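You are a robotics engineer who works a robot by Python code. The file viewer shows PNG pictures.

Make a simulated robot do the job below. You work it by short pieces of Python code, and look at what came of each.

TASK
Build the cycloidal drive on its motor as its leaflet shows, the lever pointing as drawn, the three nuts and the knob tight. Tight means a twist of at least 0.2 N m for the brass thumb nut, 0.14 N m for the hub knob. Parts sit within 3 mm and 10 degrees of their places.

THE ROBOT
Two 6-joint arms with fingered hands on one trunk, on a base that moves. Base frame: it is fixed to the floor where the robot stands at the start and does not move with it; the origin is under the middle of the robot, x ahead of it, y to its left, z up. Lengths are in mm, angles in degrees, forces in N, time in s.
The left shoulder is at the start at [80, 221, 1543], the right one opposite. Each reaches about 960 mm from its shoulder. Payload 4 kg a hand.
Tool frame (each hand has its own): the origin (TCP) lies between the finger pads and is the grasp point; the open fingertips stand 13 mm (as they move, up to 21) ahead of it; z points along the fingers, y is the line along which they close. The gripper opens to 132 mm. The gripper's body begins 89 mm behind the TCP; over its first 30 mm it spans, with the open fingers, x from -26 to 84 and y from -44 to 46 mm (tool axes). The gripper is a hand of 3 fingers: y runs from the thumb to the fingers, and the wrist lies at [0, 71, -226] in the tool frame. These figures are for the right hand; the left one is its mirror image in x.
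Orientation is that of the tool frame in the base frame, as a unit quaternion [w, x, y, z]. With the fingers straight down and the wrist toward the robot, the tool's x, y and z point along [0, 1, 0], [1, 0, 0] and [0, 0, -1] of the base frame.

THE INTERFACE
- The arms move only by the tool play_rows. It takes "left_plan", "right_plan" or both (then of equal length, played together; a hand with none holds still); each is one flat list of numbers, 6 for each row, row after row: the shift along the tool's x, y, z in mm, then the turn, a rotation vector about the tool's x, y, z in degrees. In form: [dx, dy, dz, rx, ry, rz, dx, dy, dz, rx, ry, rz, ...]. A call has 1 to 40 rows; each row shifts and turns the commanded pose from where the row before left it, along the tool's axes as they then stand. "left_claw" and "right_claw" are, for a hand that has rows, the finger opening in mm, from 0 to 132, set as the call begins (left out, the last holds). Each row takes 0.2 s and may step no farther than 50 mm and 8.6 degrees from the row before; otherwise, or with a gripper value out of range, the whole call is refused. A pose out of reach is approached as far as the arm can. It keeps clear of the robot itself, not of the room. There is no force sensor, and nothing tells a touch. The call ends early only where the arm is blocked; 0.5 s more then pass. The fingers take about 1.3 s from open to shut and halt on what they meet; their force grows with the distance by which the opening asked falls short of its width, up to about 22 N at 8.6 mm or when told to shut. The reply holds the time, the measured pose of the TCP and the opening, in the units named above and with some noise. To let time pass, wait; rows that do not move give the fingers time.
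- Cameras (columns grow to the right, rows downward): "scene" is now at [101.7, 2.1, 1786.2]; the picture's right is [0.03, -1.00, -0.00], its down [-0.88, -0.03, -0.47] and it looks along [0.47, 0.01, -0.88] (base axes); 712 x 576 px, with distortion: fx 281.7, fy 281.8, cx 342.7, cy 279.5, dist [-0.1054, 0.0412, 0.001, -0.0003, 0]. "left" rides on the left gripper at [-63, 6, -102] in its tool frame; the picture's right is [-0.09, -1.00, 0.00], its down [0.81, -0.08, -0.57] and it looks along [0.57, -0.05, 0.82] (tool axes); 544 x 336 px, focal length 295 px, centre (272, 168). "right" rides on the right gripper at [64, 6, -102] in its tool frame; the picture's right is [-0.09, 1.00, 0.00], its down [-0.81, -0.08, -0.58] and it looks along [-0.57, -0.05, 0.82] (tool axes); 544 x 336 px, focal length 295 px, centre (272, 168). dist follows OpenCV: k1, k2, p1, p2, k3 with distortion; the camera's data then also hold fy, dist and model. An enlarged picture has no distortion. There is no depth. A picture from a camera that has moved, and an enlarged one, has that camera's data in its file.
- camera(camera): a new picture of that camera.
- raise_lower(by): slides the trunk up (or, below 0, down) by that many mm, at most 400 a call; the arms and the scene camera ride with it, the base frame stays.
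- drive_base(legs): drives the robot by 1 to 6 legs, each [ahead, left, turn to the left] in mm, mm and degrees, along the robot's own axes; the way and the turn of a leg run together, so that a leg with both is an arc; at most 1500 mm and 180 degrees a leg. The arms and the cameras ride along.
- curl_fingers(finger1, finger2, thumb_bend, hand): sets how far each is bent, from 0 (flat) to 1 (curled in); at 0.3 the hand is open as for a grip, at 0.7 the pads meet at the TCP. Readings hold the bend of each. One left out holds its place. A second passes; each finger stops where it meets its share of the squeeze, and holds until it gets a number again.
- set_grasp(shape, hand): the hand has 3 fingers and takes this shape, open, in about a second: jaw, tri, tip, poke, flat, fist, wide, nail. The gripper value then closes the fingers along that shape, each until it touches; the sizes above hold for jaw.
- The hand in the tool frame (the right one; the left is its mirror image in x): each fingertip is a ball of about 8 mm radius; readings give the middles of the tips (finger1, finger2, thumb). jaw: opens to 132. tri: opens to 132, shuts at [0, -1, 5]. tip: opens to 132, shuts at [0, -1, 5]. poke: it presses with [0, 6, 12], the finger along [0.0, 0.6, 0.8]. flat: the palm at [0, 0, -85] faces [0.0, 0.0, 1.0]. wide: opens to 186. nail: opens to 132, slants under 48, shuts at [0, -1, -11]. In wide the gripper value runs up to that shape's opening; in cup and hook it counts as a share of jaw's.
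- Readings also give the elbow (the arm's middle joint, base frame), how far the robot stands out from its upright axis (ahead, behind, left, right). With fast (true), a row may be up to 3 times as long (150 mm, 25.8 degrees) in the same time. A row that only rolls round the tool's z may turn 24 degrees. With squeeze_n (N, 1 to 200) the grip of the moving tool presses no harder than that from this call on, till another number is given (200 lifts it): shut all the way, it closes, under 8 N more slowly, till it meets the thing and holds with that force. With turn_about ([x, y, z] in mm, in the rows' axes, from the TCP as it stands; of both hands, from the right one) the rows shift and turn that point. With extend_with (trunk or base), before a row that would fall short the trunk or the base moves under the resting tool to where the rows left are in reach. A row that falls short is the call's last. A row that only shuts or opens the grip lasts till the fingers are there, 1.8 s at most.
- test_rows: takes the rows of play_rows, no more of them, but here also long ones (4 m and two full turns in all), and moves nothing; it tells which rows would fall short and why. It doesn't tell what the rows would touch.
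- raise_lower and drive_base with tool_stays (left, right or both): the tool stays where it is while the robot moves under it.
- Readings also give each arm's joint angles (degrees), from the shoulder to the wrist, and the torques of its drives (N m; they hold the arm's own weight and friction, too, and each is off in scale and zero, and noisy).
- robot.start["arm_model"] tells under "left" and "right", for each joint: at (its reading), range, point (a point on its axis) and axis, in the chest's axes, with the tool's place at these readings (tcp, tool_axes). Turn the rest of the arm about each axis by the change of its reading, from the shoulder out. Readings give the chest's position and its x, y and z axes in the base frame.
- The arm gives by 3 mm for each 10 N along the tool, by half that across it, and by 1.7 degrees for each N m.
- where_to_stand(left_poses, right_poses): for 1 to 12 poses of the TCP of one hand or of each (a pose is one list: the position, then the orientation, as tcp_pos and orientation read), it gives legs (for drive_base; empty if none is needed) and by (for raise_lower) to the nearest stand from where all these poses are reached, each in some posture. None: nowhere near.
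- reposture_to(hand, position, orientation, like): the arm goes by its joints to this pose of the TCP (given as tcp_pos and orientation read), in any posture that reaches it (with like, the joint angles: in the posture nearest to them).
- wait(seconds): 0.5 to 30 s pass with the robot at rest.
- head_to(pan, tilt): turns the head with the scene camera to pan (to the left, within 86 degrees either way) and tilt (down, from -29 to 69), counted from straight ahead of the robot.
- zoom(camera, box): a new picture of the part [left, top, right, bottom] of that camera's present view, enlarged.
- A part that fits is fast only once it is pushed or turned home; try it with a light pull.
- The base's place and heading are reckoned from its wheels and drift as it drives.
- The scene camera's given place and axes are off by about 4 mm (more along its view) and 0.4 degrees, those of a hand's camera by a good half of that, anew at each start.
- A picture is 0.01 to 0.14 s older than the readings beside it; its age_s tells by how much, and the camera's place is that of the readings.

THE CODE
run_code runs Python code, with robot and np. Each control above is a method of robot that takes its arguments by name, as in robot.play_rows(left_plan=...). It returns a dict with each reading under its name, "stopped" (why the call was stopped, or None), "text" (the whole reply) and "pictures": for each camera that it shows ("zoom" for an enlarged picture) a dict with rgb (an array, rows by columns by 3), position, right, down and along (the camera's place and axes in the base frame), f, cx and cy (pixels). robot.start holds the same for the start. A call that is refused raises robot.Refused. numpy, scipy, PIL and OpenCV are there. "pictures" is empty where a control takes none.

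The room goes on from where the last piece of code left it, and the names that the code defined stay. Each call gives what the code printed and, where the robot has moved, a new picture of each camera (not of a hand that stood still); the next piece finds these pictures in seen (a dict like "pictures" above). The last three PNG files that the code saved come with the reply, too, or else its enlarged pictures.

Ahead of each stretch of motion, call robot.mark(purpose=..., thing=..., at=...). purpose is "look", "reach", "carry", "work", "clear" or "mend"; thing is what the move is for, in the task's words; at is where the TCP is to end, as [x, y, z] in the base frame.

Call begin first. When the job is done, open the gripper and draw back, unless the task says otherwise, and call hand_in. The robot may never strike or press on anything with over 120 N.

Request:
begin()

```text
The code runs in /workdir/runs/start0.
t: 0.0
left_tcp_pos: [727.6, 220.4, 1012.5]
left_orientation: [0.175, 0.685, 0.686, 0.174]
left_width: 131.9
left_shape: jaw
left_bend: [0.3, 0.3, 0.3]
left_fingertips: [[-11.7, 74.3, 4.8], [13.2, 73.7, 4.6], [0.2, -75.6, 4.1]]
left_joint angles: [0.0, 36.6, 0.0, 56.7, 0.0, -104.6, 0.0]
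left_joint torques: [-0.29, 21.46, -0.44, 8.0, -0.09, 0.02, -0.01]
left_elbow: [333.7, 223.2, 1267.0]
right_tcp_pos: [649.6, -210.5, 985.1]
right_orientation: [-0.001, 0.708, 0.707, 0.0]
right_width: 132.0
right_shape: jaw
right_bend: [0.3, 0.3, 0.3]
right_fingertips: [[11.8, 74.1, 4.7], [-12.1, 74.3, 4.9], [-0.1, -75.3, 3.6]]
right_joint angles: [-1.0, 50.2, 0.0, 25.9, 0.7, -116.0, 1.0]
right_joint torques: [-0.67, 21.69, 0.35, 5.52, -0.05, -0.58, -0.11]
right_elbow: [391.8, -217.6, 1332.7]
trunk travel left (down, up): [-796.0, 44.0]
robot x, y, heading: [1.3, -3.3, -0.0]
stands out: [807.0, 290.0, 293.0, 294.0]
chest position: [5.2, -0.9, 1543.3]
chest axes: [[1.0, 0.0, -0.0038], [0.0, 1.0, 0.0], [0.0038, 0.0, 1.0]]
head pan, tilt: [1.7, 62.0]
at 0 s; pictures: scene, right, left
```

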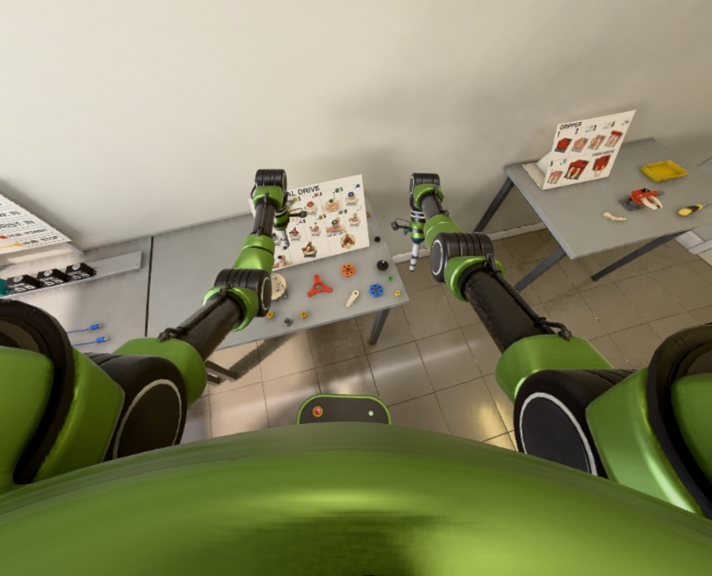

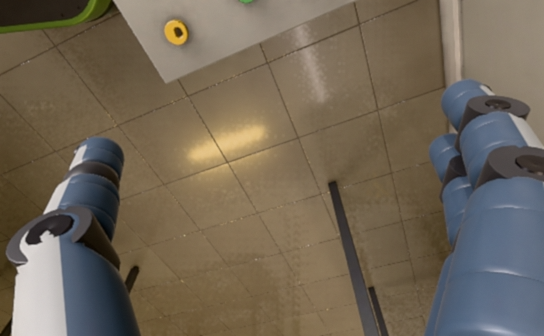

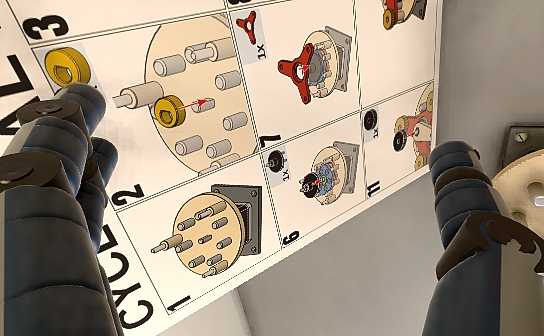

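```python
from PIL import Image
print(robot.start.keys())
print(robot.start['arm_model'])
for k,v in robot.start['pictures'].items(): print(k,{a:b for a,b in v.items() if a!='rgb'})
r=robot.zoom(camera='scene',box=[260,165,380,275])
print(r['text'])
print({a:b for a,b in r['pictures']['zoom'].items() if a!='rgb'}, r['pictures']['zoom']['rgb'].shape)
r=robot.zoom(camera='scene',box=[250,230,420,345])
```

```text
dict_keys(['stopped', 'text', 't', 'left_tcp_pos', 'left_orientation', 'left_width', 'left_shape', 'left_bend', 'left_fingertips', 'left_joint angles', 'left_joint torques', 'left_elbow', 'right_tcp_pos', 'right_orientation', 'right_width', 'right_shape', 'right_bend', 'right_fingertips', 'right_joint angles', 'right_joint torques', 'right_elbow', 'trunk travel left (down, up)', 'robot x, y, heading', 'stands out', 'chest position', 'chest axes', 'head pan, tilt', 'pictures', 'arm_model'])
{'left': {'at': [0.0, 36.63, 0.0, 56.72, -0.01, -104.55, -0.03], 'range': [[-107.0, 107.0], [-66.0, 124.0], [0.0, 0.0], [2.0, 147.0], [-164.0, 164.0], [-115.0, 115.0], [-172.0, 172.0]], 'point': [[73.7, 220.8, 104.0], [74.1, 220.8, 0.4], [141.6, 220.8, -89.6], [329.4, 220.8, -276.9], [441.0, 220.8, -307.9], [673.1, 220.8, -293.4], [659.8, 220.8, -362.1]], 'axis': [[-0.0038, 0.0, 1.0], [-0.0001, -1.0, 0.0], [0.0, 0.0, 0.0], [-0.0001, -1.0, 0.0], [-0.9981, 0.0001, -0.0624], [0.0, -1.0, -0.0002], [0.1904, -0.0002, 0.9817]], 'slides': [False, False, False, False, False, False, False], 'tcp': [720.7, 220.7, -525.0], 'tool_axes': [[0.0006, 1.0, 0.0001], [0.8744, -0.0005, 0.4852], [0.4852, -0.0002, -0.8744]]}, 'right': {'at': [-0.96, 50.2, 0.0, 25.94, 0.69, -116.01, 1.04], 'range': [[-107.0, 107.0], [-66.0, 124.0], [0.0, 0.0], [2.0, 147.0], [-164.0, 164.0], [-115.0, 115.0], [-172.0, 172.0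]], 'point': [[73.7, -220.9, 104.0], [74.1, -220.9, 0.4], [160.8, -219.4, -71.3], [387.3, -215.6, -209.2], [484.6, -214.0, -271.9], [710.6, -210.2, -326.8], [666.0, -210.2, -380.7]], 'axis': [[0.0038, 0.0, -1.0], [0.0168, -0.9999, 0.0], [0.0, 0.0, 0.0], [0.0168, -0.9999, 0.0], [0.9717, 0.0163, -0.2358], [0.014, -0.9998, -0.0116], [-0.6381, 0.0, -0.7699]], 'slides': [False, False, False, False, False, False, False], 'tcp': [641.3, -210.2, -552.8], 'tool_axes': [[0.0, 1.0, 0.0001], [1.0, 0.0, 0.0061], [0.0061, 0.0001, -1.0]]}}
scene {'position': array([ 101.7,    2.1, 1786.2]), 'right': array([ 3.020e-02, -9.995e-01, -1.000e-04]), 'down': array([-0.8843, -0.0266, -0.4661]), 'along': array([ 0.4659,  0.0141, -0.8847]), 'f': 281.7, 'cx': 342.7, 'cy': 279.5, 'fy': 281.8, 'dist': array([-0.1054,  0.0412,  0.001 , -0.0003,  0.    ]), 'model': 'radial', 'age_s': 0.043}
right {'position': array([ 654.4, -148.8, 1088.4]), 'right': array([ 0.9958, -0.0922, -0.0017]), 'down': array([-0.0744, -0.8147,  0.5752]), 'along': array([-0.0544, -0.5726, -0.818 ]), 'f': 295.3, 'cx': 272.0, 'cy': 168.0, 'age_s': 0.023}
left {'position': array([ 684.7,  158.6, 1104.3]), 'right': array([-0.8742, -0.0932, -0.4765]), 'down': array([-0.3427,  0.8137,  0.4694]), 'along': array([ 0.344 ,  0.5737, -0.7434]), 'f': 295.3, 'cx': 272.0, 'cy': 168.0, 'age_s': 0.044}
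5.11 times; it has an f, cx and cy of its own
{'position': array([ 101.7,    2.1, 1786.2]), 'right': array([ 3.020e-02, -9.995e-01, -1.000e-04]), 'down': array([-0.8843, -0.0266, -0.4661]), 'along': array([ 0.4659,  0.0141, -0.8847]), 'f': 1439.3, 'cx': 475.5, 'cy': 600.3, 'age_s': 0.043} (577, 712, 3)
at 0 s; pictures: 002_zoom.png, 003_zoom.png
```

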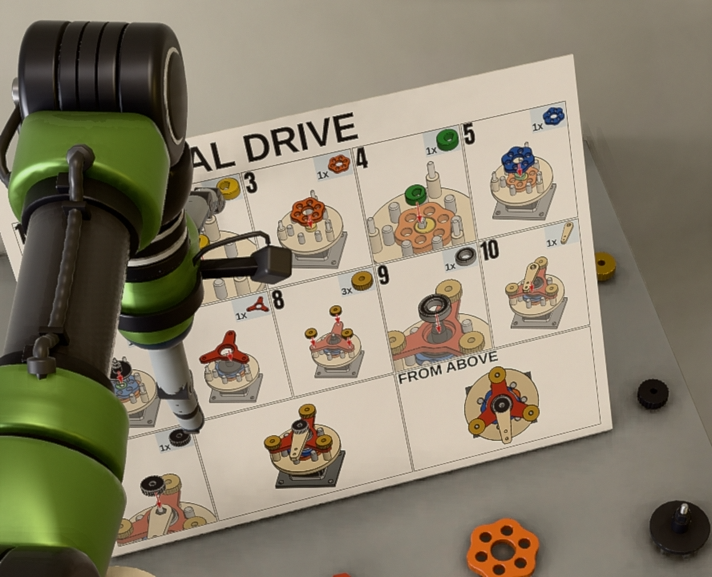

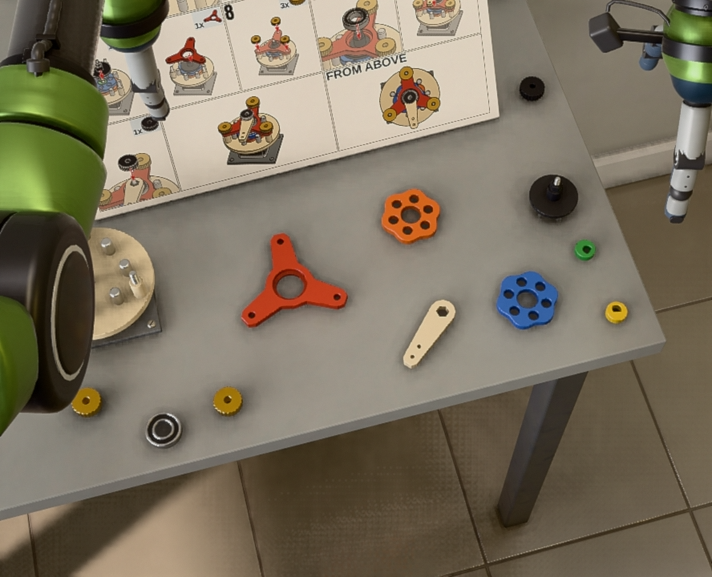

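```python
def save(p,name): Image.fromarray(p['rgb']).save(name)
def Z(cam,box,name=None):
    r=robot.zoom(camera=cam,box=box); p=r['pictures']['zoom']
    if name: save(p,name)
    return p
a=Z('scene',[312,180,372,228],'a.png')
b=Z('scene',[310,215,370,263],'b.png')
c=Z('scene',[268,212,328,268],'c.png')
```

```text
at 0 s; pictures: a.png, b.png, c.png
```

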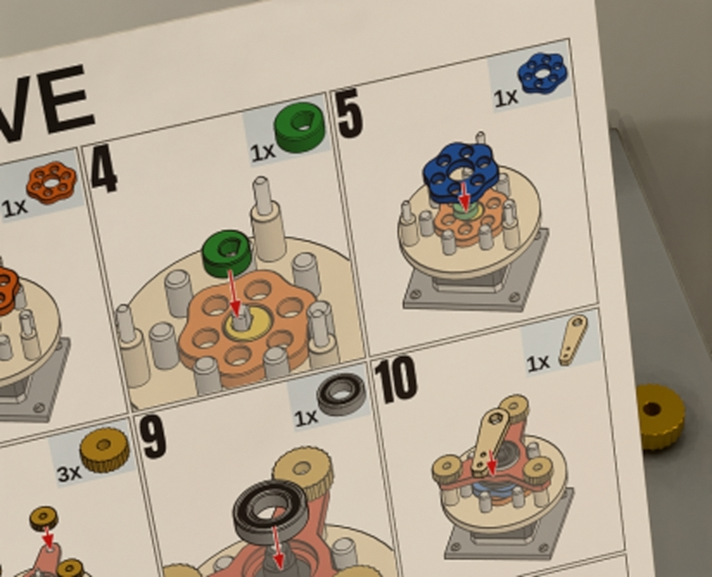

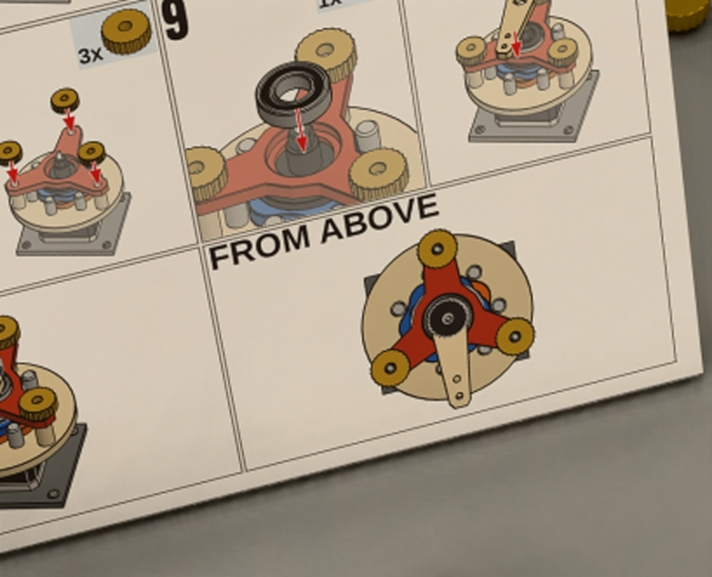

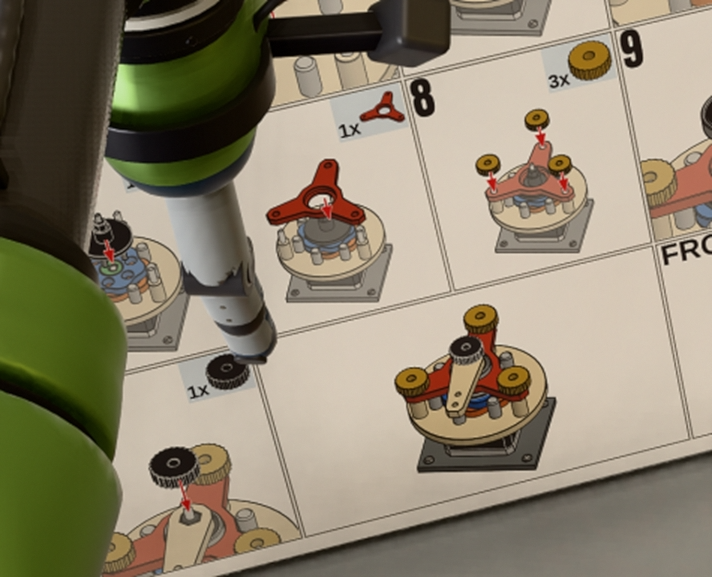

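```python
def ZR(cam,box,name,rot=-90):
    p=Z(cam,box); im=Image.fromarray(p['rgb']).rotate(rot,expand=True); im=im.resize((im.width*2,im.height*2),Image.LANCZOS); im.save(name)
ZR('left',[20,10,270,200],'a.png')
ZR('left',[110,150,290,320],'b.png')
ZR('left',[220,0,440,240],'c.png')
```

```text
at 0 s; pictures: a.png, b.png, c.png
```

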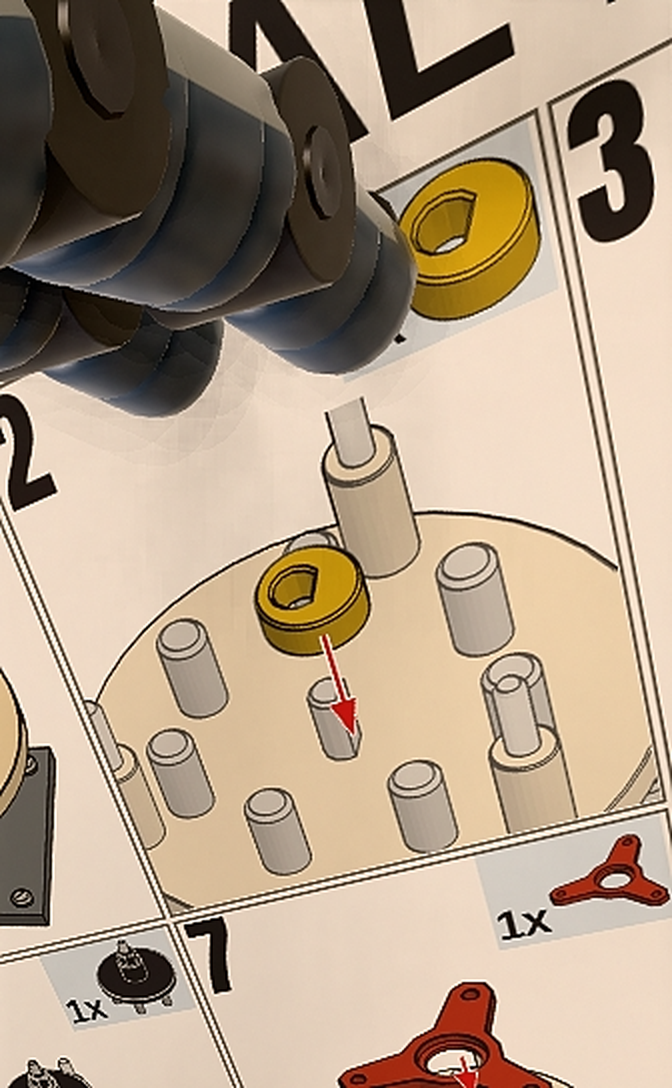

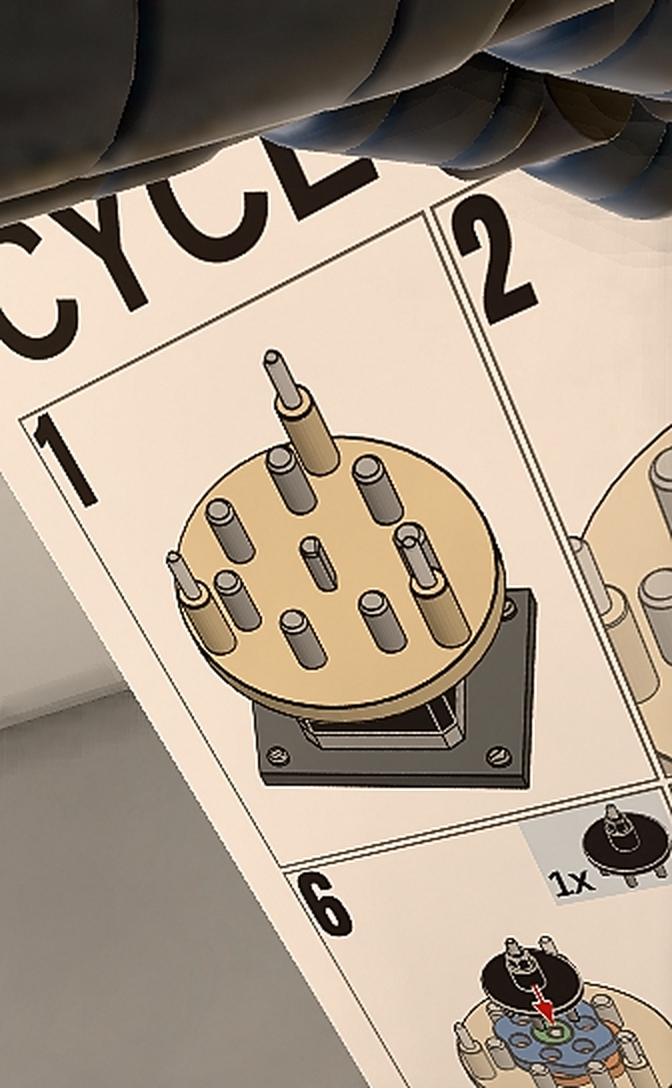

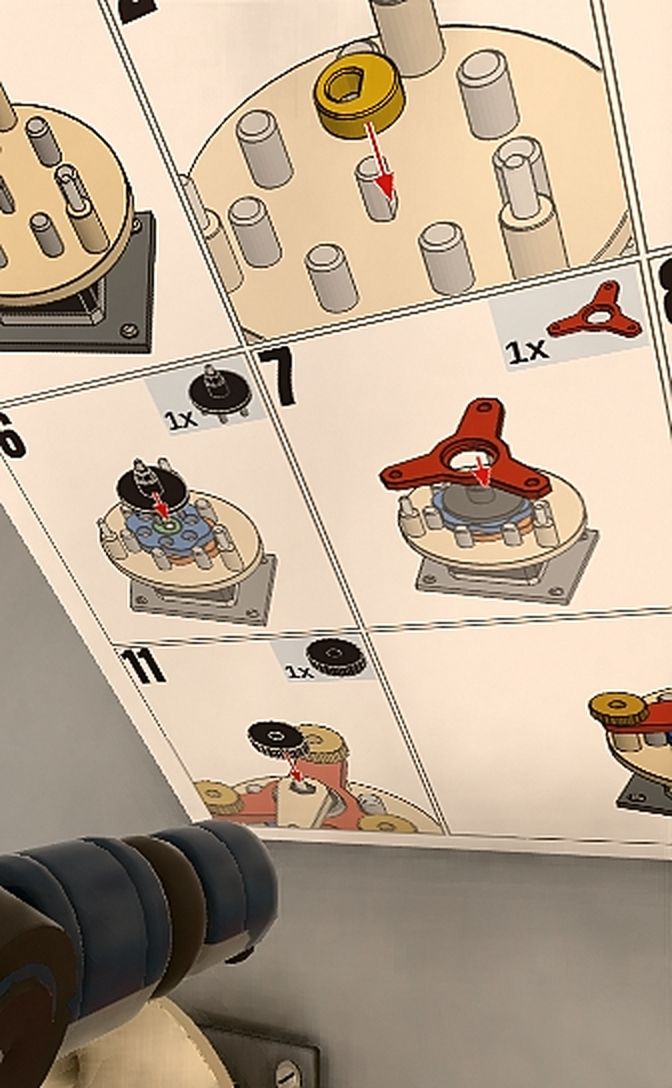

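```python
a=Z('scene',[362,250,412,305],'a.png')
b=Z('scene',[300,255,365,312],'b.png')
c=Z('scene',[255,265,315,335],'c.png')
```

```text
at 0 s; pictures: a.png, b.png, c.png
```

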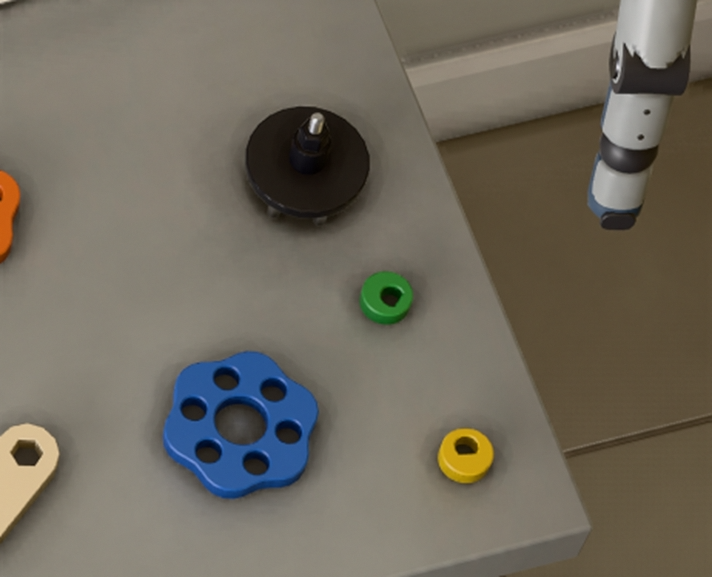

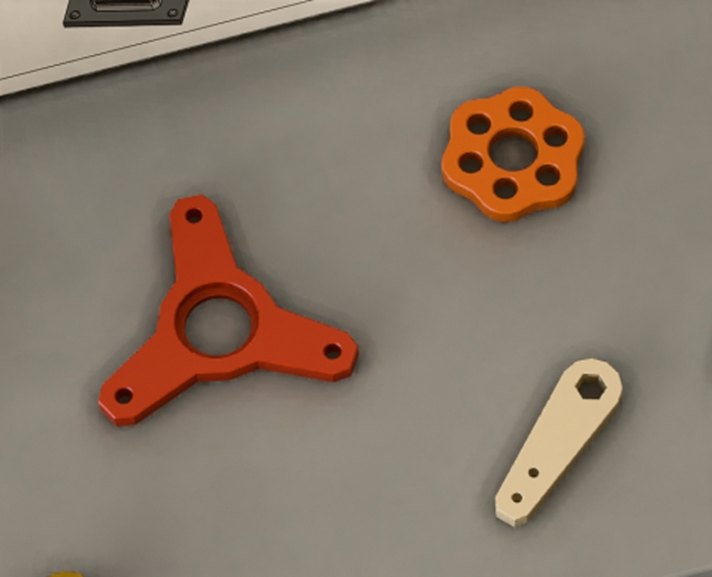

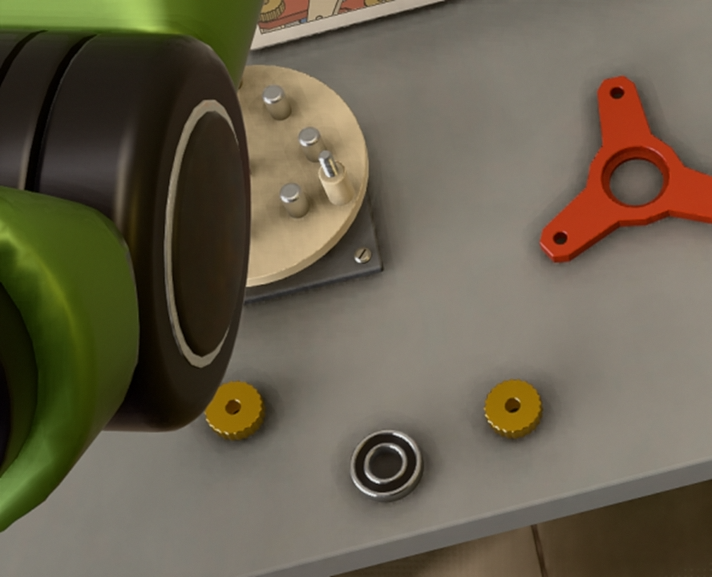

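```python
import cv2
from scipy.spatial.transform import Rotation as Rot
from scipy.optimize import least_squares
np.set_printoptions(precision=2,suppress=True,linewidth=160)
def camR(p):
    R=np.array([p['right'],p['down'],p['along']],float)
    u,s,vt=np.linalg.svd(R); return u@vt
def ray(p,uv):
    uv=np.array(uv,float)
    if 'dist' in p and p['dist'] is not None:
        K=np.array([[p['f'],0,p['cx']],[0,p.get('fy',p['f']),p['cy']],[0,0,1]])
        x=cv2.undistortPointsIter(uv.reshape(1,1,2),K,np.array(p['dist'],float),None,None,(3,100,1e-9)).ravel()
    else: x=np.array([(uv[0]-p['cx'])/p['f'],(uv[1]-p['cy'])/p['f']])
    d=camR(p).T@np.array([x[0],x[1],1.]); return np.array(p['position'],float),d/np.linalg.norm(d)
def onz(p,uv,z):
    o,d=ray(p,uv); return o+d*(z-o[2])/d[2]
def proj(p,X):
    X=np.atleast_2d(np.array(X,float)); c=(X-p['position'])@camR(p).T
    x=c[:,0]/c[:,2]; y=c[:,1]/c[:,2]
    if 'dist' in p and p['dist'] is not None:
        k1,k2,p1,p2,k3=p['dist']; r2=x*x+y*y; k=1+k1*r2+k2*r2*r2+k3*r2**3
        x,y=x*k+2*p1*x*y+p2*(r2+2*x*x), y*k+p1*(r2+2*y*y)+2*p2*x*y
    return np.c_[x*p['f']+p['cx'],y*p.get('fy',p['f'])+p['cy']]
def tri(*obs):
    A=np.zeros((3,3));b=np.zeros(3);rs=[]
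    for p,uv in obs:
        o,d=ray(p,uv);M=np.eye(3)-np.outer(d,d);A+=M;b+=M@o;rs.append((o,M))
    X=np.linalg.solve(A,b); return X,[round(float(np.linalg.norm(M@(X-o))),2) for o,M in rs]
S0a,S0b,S0c=a,b,c
r1=Z('right',[140,0,270,80],'a.png')
l1=Z('left',[444,110,544,270],'b.png')
print(tri((S0a,(466,450)),(robot.start['pictures']['right'],(176,32))))
```

```text
(array([ 565.1 , -193.69,  807.83]), [1.47, 1.47])
at 0 s; pictures: a.png, b.png
```

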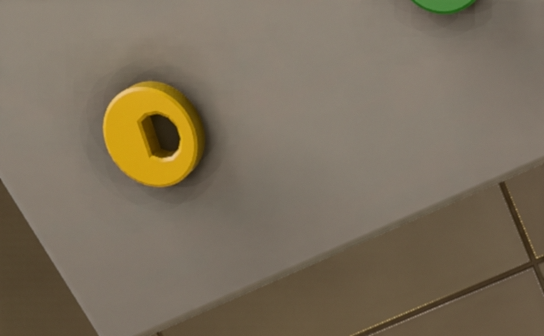

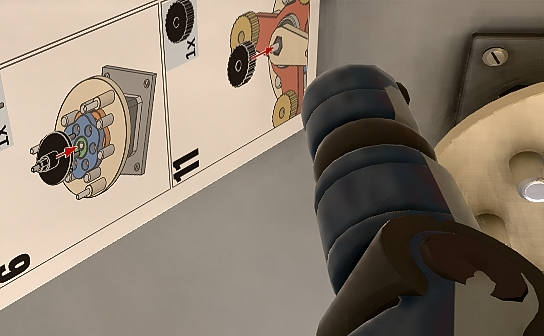

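```python
sc=robot.start['pictures']['scene']
for n,p,uv,z in [('yellow',S0a,(466,450),808),('green',S0a,(386,292),808),('blue',S0a,(241,420),808),('hub',S0a,(308,160),820),('orange',S0b,(513,149),808),('spider',S0b,(217,319),808),('leverhex',S0b,(591,386),806),('levertip',S0b,(511,516),806),('nut1',S0c,(233,405),810),('nut2',S0c,(513,404),810),('bearing',S0c,(386,462),808),('platecorner',S0c,(383,268),805),('corner',S0a,(590,525),800),('edge',S0c,(300,565),800),('edgeR',S0a,(378,0),800)]:
    print(n,onz(p,uv,z))
for n,uv,z in [('knob',(377.5,239),808),('nut3',(369,217),810),('leafBR',(369,246),800),('leafBL',(273,270),800),('tableFL',(213,349),800),('motor',(275,285),850)]:
    print(n,onz(sc,uv,z))
print('yellow dia',onz(S0a,(439,450),808)-onz(S0a,(493,450),808))
print('blue dia',onz(S0a,(164,425),808)-onz(S0a,(318,415),808))
print('hub dia',onz(S0a,(246,160),820)-onz(S0a,(370,160),820))
print('nut dia',onz(S0c,(485,404),810)-onz(S0c,(542,404),810))
print('bearing dia',onz(S0c,(350,462),808)-onz(S0c,(423,462),808))
AM=robot.start['arm_model']
def q2R(q): return Rot.from_quat([q[1],q[2],q[3],q[0]]).as_matrix()
def R2q(R):
    q=Rot.from_matrix(R).as_quat(); return [float(q[3]),float(q[0]),float(q[1]),float(q[2])]
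def fk(h,q,full=False):
    m=AM[h]; R=np.eye(3); t=np.zeros(3); pts=[]
    for i in range(7):
        ax=np.array(m['axis'][i],float); pt=np.array(m['point'][i],float)
        pts.append(R@pt+t)
        if np.linalg.norm(ax)<.1: continue
        ax/=np.linalg.norm(ax)
        Ri=Rot.from_rotvec(ax*np.radians(q[i]-m['at'][i])).as_matrix()
        t=R@(pt-Ri@pt)+t; R=R@Ri
    P=R@np.array(m['tcp'])+t; RR=R@np.array(m['tool_axes']).T
    return (P,RR,pts) if full else (P,RR)
print(fk('right',robot.start['right_joint angles']))
```

```text
yellow [ 565.06 -195.15  808.  ]
green [ 630.05 -168.99  808.  ]
blue [ 574.79 -112.92  808.  ]
hub [ 679.94 -139.88  820.  ]
orange [661.8   -2.13 808.  ]
spider [583.37 109.67 808.  ]
leverhex [560.31 -33.93 806.  ]
levertip [506.29  -4.75 806.  ]
nut1 [462.18 282.92 810.  ]
nut2 [466.46 156.83 810.  ]
bearing [438.11 211.18 808.  ]
platecorner [533.69 224.65 805.  ]
corner [ 539.94 -240.19  800.  ]
edge [392.37 245.   800.  ]
edgeR [ 767.51 -173.61  800.  ]
knob [ 816.46 -124.77  808.  ]
nut3 [934.81 -90.28 810.  ]
leafBR [784.6  -88.61 800.  ]
leafBL [656.13 301.67 800.  ]
tableFL [325.94 474.11 800.  ]
motor [563.93 269.43 850.  ]
yellow dia [-0.6  19.81  0.  ]
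blue dia [-5.81 56.9   0.  ]
hub dia [-1.43 47.33  0.  ]
nut dia [-0.77 25.68  0.  ]
bearing dia [-0.98 32.55  0.  ]
(array([ 641.09, -209.7 , -552.99]), array([[-0.  ,  1.  ,  0.01],
       [ 1.  ,  0.  ,  0.  ],
       [ 0.  ,  0.01, -1.  ]]))
at 0 s; pictures: none, as the robot has not moved
```

```python
def Rdown(yaw):  # yaw 0: tool x=+Y, y=+X, z down ; yaw ccw seen from above
    return Rot.from_euler('z',yaw,degrees=True).as_matrix()@np.array([[0,1,0],[1,0,0],[0,0,-1.]])
IDX=[0,1,3,4,5,6]
class Arm:
    def __init__(s,h):
        m=AM[h]; s.at=np.array(m['at']); s.ax=[np.array(a,float)/max(np.linalg.norm(a),1e-9) for a in m['axis']]; s.pt=np.array(m['point'],float)
        s.tcp=np.array(m['tcp'],float); u,_,vt=np.linalg.svd(np.array(m['tool_axes']).T); s.R0=u@vt
        s.lo=np.array(m['range'])[:,0]; s.hi=np.array(m['range'])[:,1]
        s.K=[np.array([[0,-a[2],a[1]],[a[2],0,-a[0]],[-a[1],a[0],0]]) for a in s.ax]
    def fk(s,q):
        R=np.eye(3);t=np.zeros(3);pts=[];axs=[]
        for i in IDX:
            pts.append(R@s.pt[i]+t);axs.append(R@s.ax[i])
            th=np.radians(q[i]-s.at[i]);K=s.K[i];Ri=np.eye(3)+np.sin(th)*K+(1-np.cos(th))*K@K
            t=R@(s.pt[i]-Ri@s.pt[i])+t;R=R@Ri
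        return R@s.tcp+t,R@s.R0,np.array(pts),np.array(axs)
    def ik(s,P,R,q0,lim=True,n=60):
        q=np.array(q0,float)
        for k in range(n):
            p,r,pts,axs=s.fk(q)
            e=np.r_[P-p,300*cv2.Rodrigues(R@r.T)[0].ravel()]
            if np.linalg.norm(e)<.05: break
            J=np.r_[np.cross(axs,p-pts).T,300*axs.T]
            dq=np.degrees(np.linalg.solve(J.T@J+100*np.eye(6),J.T@e))
            m=np.abs(dq).max()
            if m>20: dq*=20/m
            q[IDX]+=dq
            if lim: q=np.clip(q,s.lo,s.hi)
        return q,np.linalg.norm(e)
ARM={h:Arm(h) for h in('left','right')}
def scan(h,Pc,q0=None):
    A=ARM[h]; out=[]
    q0=np.array([0,40,0,50,0,-120,0.])
    q0,e=A.ik(Pc,Rdown(np.degrees(np.arctan2(Pc[1]-A.pt[0][1],Pc[0]-74))),q0,lim=False,n=200)
    az=np.degrees(np.arctan2(Pc[1]-A.pt[0][1],Pc[0]-74))
    for sgn in(1,-1):
        q=q0.copy()
        for d in range(0,200,10):
            q,e=A.ik(Pc,Rdown(az+sgn*d),q,lim=False)
            out.append((sgn*d,q.copy(),e,bool(np.all(q>=A.lo-1)&np.all(q<=A.hi+1))and e<1))
    out.sort(key=lambda x:x[0]); return out
for (r,dz) in [(500,-680),(600,-680),(700,-680),(500,-780+0),(400,-720),(500,-560),(650,-500)]:
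    o=scan('right',np.array([74+r,-221,dz]))
    print(r,dz,''.join('#' if x[3] else '.' for x in o))
for x in scan('right',np.array([74+550,-221,-680])): print(x[0],x[1],round(x[2],1),x[3])
```

```text
500 -680 ...............#........#...............
600 -680 ......#..........................#......
700 -680 ........................................
500 -780 ......#..........................#......
400 -720 ..####################################..
500 -560 ..###########..............###########..
650 -500 ...........#................#...........
-190 [ -1.45  62.87   0.   -34.77 213.72 -13.29 -24.17] 0.0 False
-180 [  0.02  62.96   0.   -35.11 179.92 -11.93   0.07] 0.0 False
-170 [  1.49  62.86   0.   -34.75 146.16 -13.28  24.29] 0.0 False
-160 [  2.89  62.57   0.   -33.68 120.06 -16.78  40.93] 0.0 False
-150 [  4.17  62.07   0.   -31.89 101.14 -21.57  50.58] 0.0 False
-140 [  5.28  61.33   0.   -29.36  86.83 -27.2   55.85] 0.0 False
-130 [  6.17  60.3    0.   -26.06  75.44 -33.46  58.48] 0.0 False
-120 [  6.83  58.93   0.   -21.9   66.04 -40.26  59.42] 0.0 False
-110 [  7.25  57.1    0.   -16.72  58.04 -47.61  59.26] 0.0 False
-100 [  7.42  54.53   0.    -9.97  51.03 -55.64  58.48] 0.0 False
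-90 [  7.37  50.28   0.     0.28  44.61 -65.12  57.9 ] 0.0 False
-80 [  7.08  48.3    0.     5.62  39.83 -72.53  54.24] 5.9 False
-70 [  6.63  46.77   0.    10.    35.29 -79.6   49.69] 20.3 False
-60 [  5.99  47.23   0.    10.    30.95 -84.04  43.21] 27.9 False
-50 [  5.2   47.63   0.    10.    26.29 -87.96  36.48] 34.4 False
-40 [  4.3   47.98   0.    10.    21.37 -91.26  29.51] 40.0 False
-30 [  3.31  48.25   0.    10.    16.22 -93.9   22.33] 44.4 False
-20 [  2.25  48.45   0.    10.    10.91 -95.81  14.98] 47.6 False
-10 [  1.14  48.57   0.    10.     5.48 -96.97   7.52] 49.5 False
0 [  0.01  48.61   0.    10.    -0.   -97.36   0.  ] 50.1 False
0 [  0.01  48.61   0.    10.    -0.   -97.36   0.  ] 50.1 False
10 [ -1.12  48.57   0.    10.    -5.48 -96.97  -7.51] 49.5 False
20 [ -2.22  48.45   0.    10.   -10.91 -95.81 -14.97] 47.6 False
30 [ -3.28  48.25   0.    10.   -16.23 -93.89 -22.32] 44.4 False
40 [ -4.28  47.98   0.    10.   -21.37 -91.26 -29.5 ] 39.9 False
50 [ -5.17  47.63   0.    10.   -26.29 -87.96 -36.48] 34.4 False
60 [ -5.96  47.23   0.    10.   -30.95 -84.04 -43.2 ] 27.8 False
70 [ -6.6   46.77   0.    10.   -35.3  -79.59 -49.68] 20.3 False
80 [ -7.05  48.27   0.     5.68 -39.83 -72.54 -54.25] 5.8 False
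90 [ -7.34  50.3    0.     0.23 -44.63 -65.09 -57.87] 0.0 False
100 [ -7.39  54.55   0.   -10.   -51.04 -55.62 -58.46] 0.0 False
110 [ -7.21  57.11   0.   -16.74 -58.06 -47.59 -59.23] 0.0 False
120 [ -6.79  58.94   0.   -21.92 -66.06 -40.25 -59.39] 0.0 False
130 [ -6.13  60.31   0.   -26.07 -75.46 -33.44 -58.45] 0.0 False
140 [ -5.24  61.33   0.   -29.37 -86.86 -27.19 -55.81] 0.0 False
150 [  -4.14   62.07    0.    -31.9  -101.18  -21.57  -50.53] 0.0 False
160 [  -2.86   62.57    0.    -33.68 -120.11  -16.77  -40.88] 0.0 False
170 [  -1.45   62.86    0.    -34.75 -146.22  -13.28  -24.22] 0.0 False
180 [   0.01   62.96    0.    -35.11 -180.    -11.93    0.  ] 0.0 False
190 [   1.49   62.87    0.    -34.76 -213.78  -13.29   24.23] 0.0 False
at 0 s; pictures: none, as the robot has not moved
```

```python
def scan(h,Pc,step=10):
    A=ARM[h]; out=[]
    az=np.degrees(np.arctan2(Pc[1]-A.pt[0][1],Pc[0]-74))
    lo,hi=A.lo.copy(),A.hi.copy()
    A.lo=np.array([-107,-90,0,2,-400,-170,-400.]);A.hi=np.array([107,150,0,170,400,170,400.])
    q0,e=A.ik(Pc,Rdown(az),np.array([az if h=='left' else -az,30,0,70,0,-120,0.]),n=200)
    for sgn in(1,-1):
        q=q0.copy()
        for d in range(0,181,step):
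            q,e=A.ik(Pc,Rdown(az+sgn*d),q)
            out.append((sgn*d,q.copy(),e,bool(np.all(q>=lo-.01)&np.all(q<=hi+.01))and e<1))
    A.lo,A.hi=lo,hi
    out.sort(key=lambda x:x[0]); return out
for dz in(-500,-560,-620,-680,-720,-760):
  for r in (250,300,350,400,450,500,550,600):
    o=scan('right',np.array([74+r,-221,dz]))
    print(r,dz,''.join('#' if x[3] else '.' for x in o))
  print()
for x in scan('right',np.array([74+400,-221,-680])): print(x[0],x[1],round(x[2],1),x[3])
```

```text
250 -500 .########....................########.
300 -500 .########....................########.
350 -500 .#########..................#########.
400 -500 .#########..................#########.
450 -500 .#########..................#########.
500 -500 .##########................##########.
550 -500 .###########..............###########.
600 -500 ................#....#................

250 -560 .#########..................#########.
300 -560 .##########................##########.
350 -560 .##########................##########.
400 -560 .##########................##########.
450 -560 .###########..............###########.
500 -560 .###########..............###########.
550 -560 .#############..........#############.
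600 -560 ............#............#............

250 -620 .###########..............###########.
300 -620 .###########..............###########.
350 -620 .###########..............###########.
400 -620 .############............############.
450 -620 .############............############.
500 -620 .##############........##############.
550 -620 ......................................
600 -620 .........#..................#.........

250 -680 .#############..........#############.
300 -680 .#############..........#############.
350 -680 .#############..........#############.
400 -680 .##############........##############.
450 -680 .####################################.
500 -680 ..............#........#..............
550 -680 ......................................
600 -680 .....#..........................#.....

250 -720 .################....################.
300 -720 .################....################.
350 -720 .####################################.
400 -720 .####################################.
450 -720 .####################################.
500 -720 ......................................
550 -720 ......................................
600 -720 ......................................

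250 -760 .####################################.
300 -760 .####################################.
350 -760 .####################################.
400 -760 .####################################.
450 -760 .###########..............###########.
500 -760 .......#......................#.......
550 -760 .##................................##.
600 -760 ......................................

-180 [  0.03  -6.92   0.    89.93   0.02 -43.24 179.99] 0.0 False
-170 [  2.17  -6.72   0.    89.74  11.14 -44.42 162.63] 0.0 True
-160 [  4.2   -6.14   0.    89.16  20.83 -47.75 146.66] 0.0 True
-150 [  6.02  -5.2    0.    88.22  28.36 -52.66 132.76] 0.0 True
-140 [  7.56  -3.94   0.    86.93  33.74 -58.56 120.85] 0.0 True
-130 [  8.76  -2.42   0.    85.33  37.3  -64.98 110.52] 0.0 True
-120 [  9.61  -0.7    0.    83.45  39.39 -71.57 101.34] 0.0 True
-110 [ 10.1    1.17   0.    81.36  40.29 -78.08  92.91] 0.0 True
-100 [ 10.26   3.12   0.    79.09  40.2  -84.37  84.94] 0.0 True
-90 [ 10.1    5.11   0.    76.71  39.23 -90.31  77.19] 0.0 True
-80 [  9.66   7.07   0.    74.29  37.45 -95.83  69.48] 0.0 True
-70 [   8.97    8.96    0.     71.88   34.91 -100.86   61.67] 0.0 True
-60 [   8.07   10.72    0.     69.57   31.63 -105.34   53.65] 0.0 True
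-50 [   6.99   12.32    0.     67.43   27.66 -109.22   45.37] 0.0 True
-40 [   5.76   13.7     0.     65.53   23.03 -112.47   36.79] 0.0 True
-30 [   4.42   14.82    0.     63.96   17.83 -115.03   27.91] 0.0 False
-20 [   3.     15.65    0.     62.78   12.16 -116.88   18.77] 0.0 False
-10 [   1.52   16.17    0.     62.05    6.17 -117.99    9.43] 0.0 False
0 [   0.02   16.34    0.     61.8    -0.   -118.37   -0.  ] 0.0 False
0 [   0.02   16.34    0.     61.8    -0.   -118.37   -0.  ] 0.0 False
10 [  -1.49   16.16    0.     62.05   -6.17 -117.99   -9.43] 0.0 False
20 [  -2.96   15.65    0.     62.79  -12.17 -116.87  -18.77] 0.0 False
30 [  -4.39   14.82    0.     63.97  -17.83 -115.02  -27.91] 0.0 False
40 [  -5.72   13.69    0.     65.54  -23.03 -112.46  -36.79] 0.0 True
50 [  -6.95   12.31    0.     67.44  -27.66 -109.22  -45.37] 0.0 True
60 [  -8.03   10.72    0.     69.58  -31.63 -105.33  -53.65] 0.0 True
70 [  -8.93    8.95    0.     71.89  -34.91 -100.85  -61.67] 0.0 True
80 [ -9.62   7.06   0.    74.3  -37.45 -95.82 -69.48] 0.0 True
90 [-10.06   5.1    0.    76.72 -39.23 -90.3  -77.19] 0.0 True
100 [-10.21   3.12   0.    79.1  -40.2  -84.35 -84.94] 0.0 True
110 [-10.06   1.16   0.    81.37 -40.29 -78.07 -92.92] 0.0 True
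120 [  -9.56   -0.71    0.     83.46  -39.38  -71.55 -101.34] 0.0 True
130 [  -8.71   -2.43    0.     85.33  -37.29  -64.97 -110.53] 0.0 True
140 [  -7.51   -3.95    0.     86.94  -33.73  -58.55 -120.86] 0.0 True
150 [  -5.97   -5.2     0.     88.22  -28.34  -52.65 -132.78] 0.0 True
160 [  -4.15   -6.14    0.     89.17  -20.8   -47.74 -146.69] 0.0 True
170 [  -2.11   -6.72    0.     89.74  -11.11  -44.42 -162.65] 0.0 True
180 [   0.03   -6.92    0.     89.93    0.02  -43.24 -180.02] 0.0 False
at 0 s; pictures: none, as the robot has not moved
```

```python
def tiles(cam,box,w,h):
    out=[]
    xs=np.linspace(box[0],box[2]-w,max(1,int(np.ceil((box[2]-box[0]-w)/(w*.85)))+1))
    ys=np.linspace(box[1],box[3]-h,max(1,int(np.ceil((box[3]-box[1]-h)/(h*.85)))+1))
    for y in ys:
        for x in xs: out.append(robot.zoom(camera=cam,box=[float(x),float(y),float(x+w),float(y+h)])['pictures']['zoom'])
    return out
LT=tiles('left',[30,0,450,320],136,84)
print(len(LT),LT[0]['f'],LT[0]['rgb'].shape)
def render(ps,O,ex,ey,w,h,s):
    # image of plane O+ex*i/s+ey*j/s
    i,j=np.meshgrid(np.arange(w),np.arange(h)); X=O+i.reshape(-1,1)/s*ex+j.reshape(-1,1)/s*ey
    acc=np.zeros((h,w,3));ws=np.zeros((h,w))
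    for p in ps:
        uv=proj(p,X).reshape(h,w,2).astype(np.float32);H,W=p['rgb'].shape[:2]
        wt=np.clip(np.minimum(np.minimum(uv[...,0],W-1-uv[...,0]),np.minimum(uv[...,1],H-1-uv[...,1])),0,30)*(((X-p['position'])@p['along']).reshape(h,w)>0)
        if wt.max()==0: continue
        acc+=cv2.remap(p['rgb'],uv[...,0],uv[...,1],cv2.INTER_CUBIC)*wt[...,None];ws+=wt
    return np.clip(acc/np.maximum(ws,1e-6)[...,None],0,255).astype(np.uint8)
# leaflet plane guess from the scene picture
sz=Z('scene',[260,165,380,275])
BR=onz(sz,(611,429),800);BL=onz(sz,(113,556),800); ex=(BR-BL)/np.linalg.norm(BR-BL)
o,d=ray(sz,(573,55)); t=((BR-o)@ex)/(d@ex); TR=o+t*d
print(BR,BL,ex,TR,np.linalg.norm(TR-BR))
l0=robot.start['pictures']['left']
for a_,b_ in [((243,172),(228,1)),]: pass
print(tri((sz,(197,429)),(l0,(353,113))))
Image.fromarray(l0['rgb']).resize((1632,1008),Image.LANCZOS).save('a.png'); save(sz,'b.png')
```

```text
20 1181.2 (336, 544, 3)
[784.33 -89.23 800.  ] [651.85 304.29 800.  ] [ 0.32 -0.95 -0.  ] [ 923.44  -42.4  1061.53] 299.90451137412305
(array([719.71, 239.2 , 886.76]), [8.77, 8.77])
at 0 s; pictures: a.png, b.png
```

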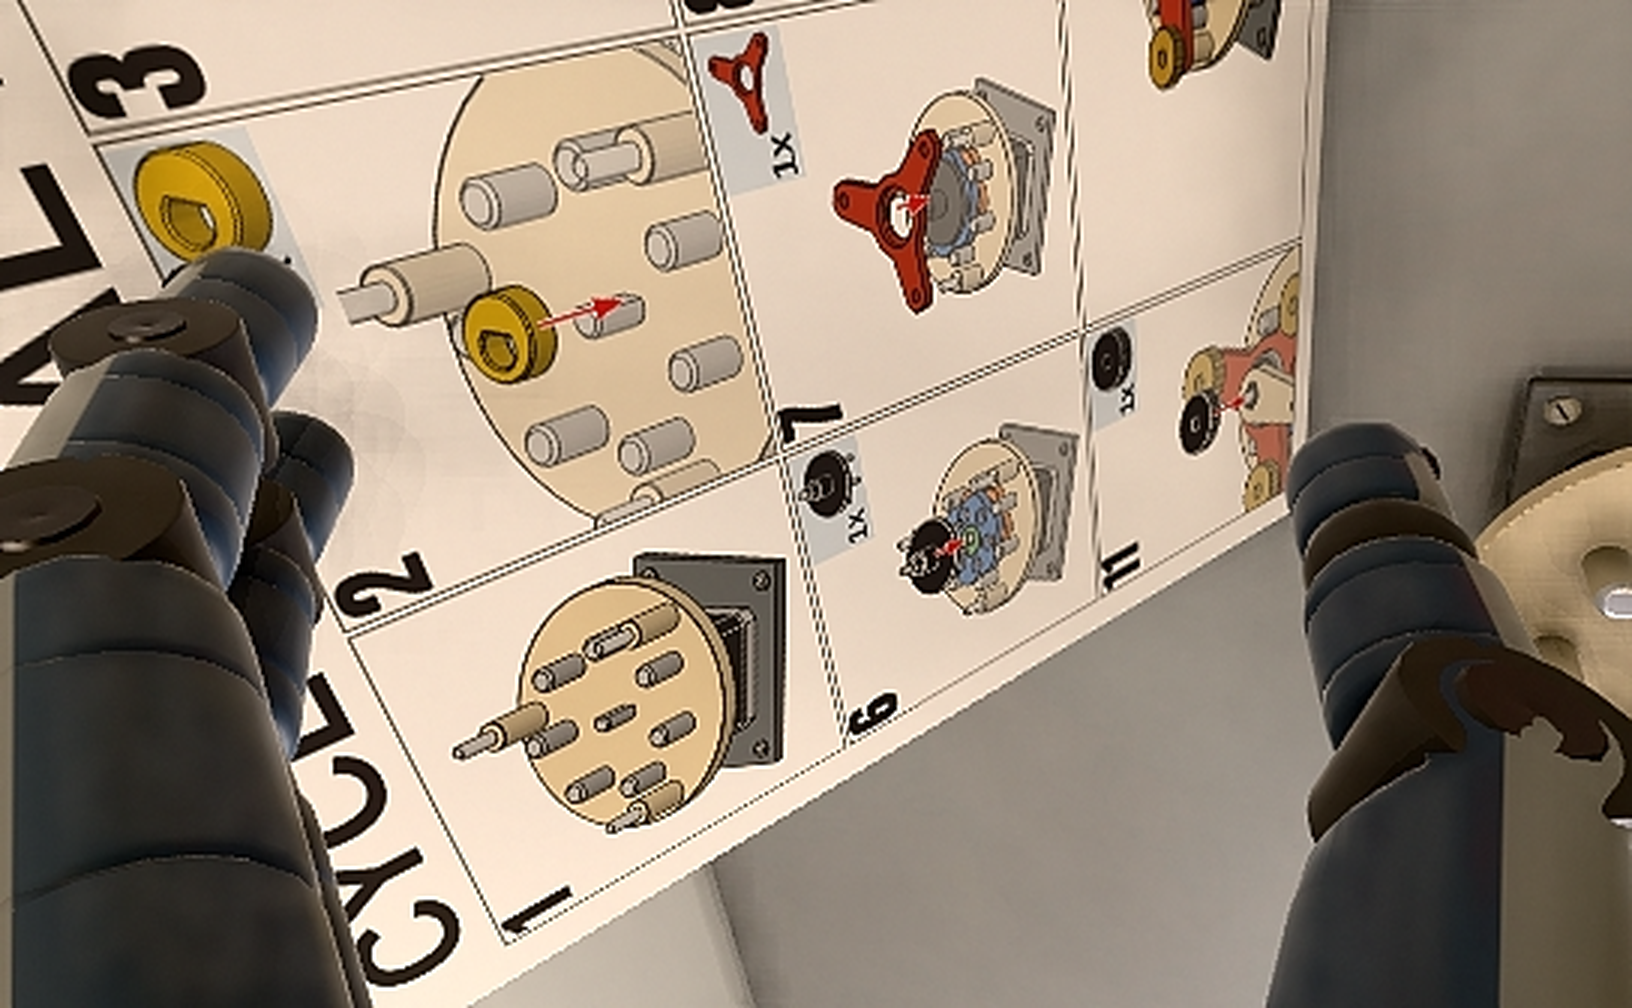

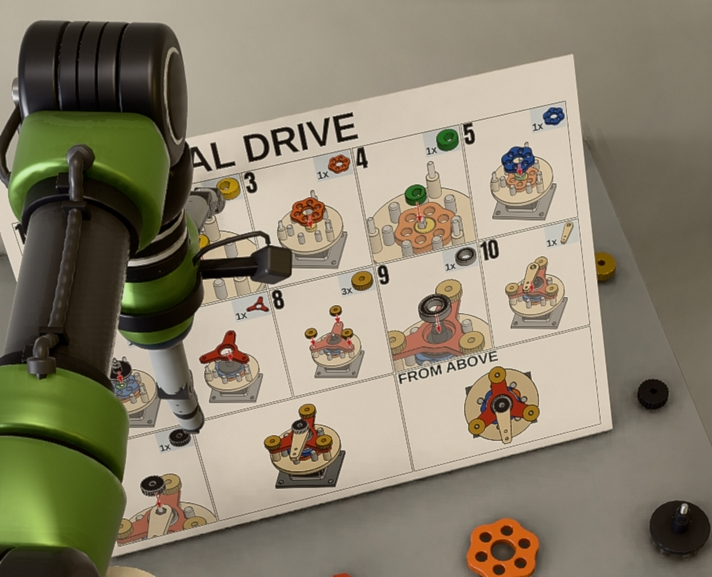

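```python
ey=(BR-TR)/np.linalg.norm(BR-TR)
O=TR-ex*450
LO,Lex,Ley=O,ex,ey
im=render(LT,O,ex,ey,1500,2100,7.0); Image.fromarray(im).save('a.png')
ST=tiles('scene',[275,170,375,272],50,40)
print(ST[0]['f'],len(ST))
im=render(ST,O+ex*170,ex,ey,1700,1800,6.0); Image.fromarray(im).save('b.png')
```

```text
3876.7 9
at 0 s; pictures: b.png
```

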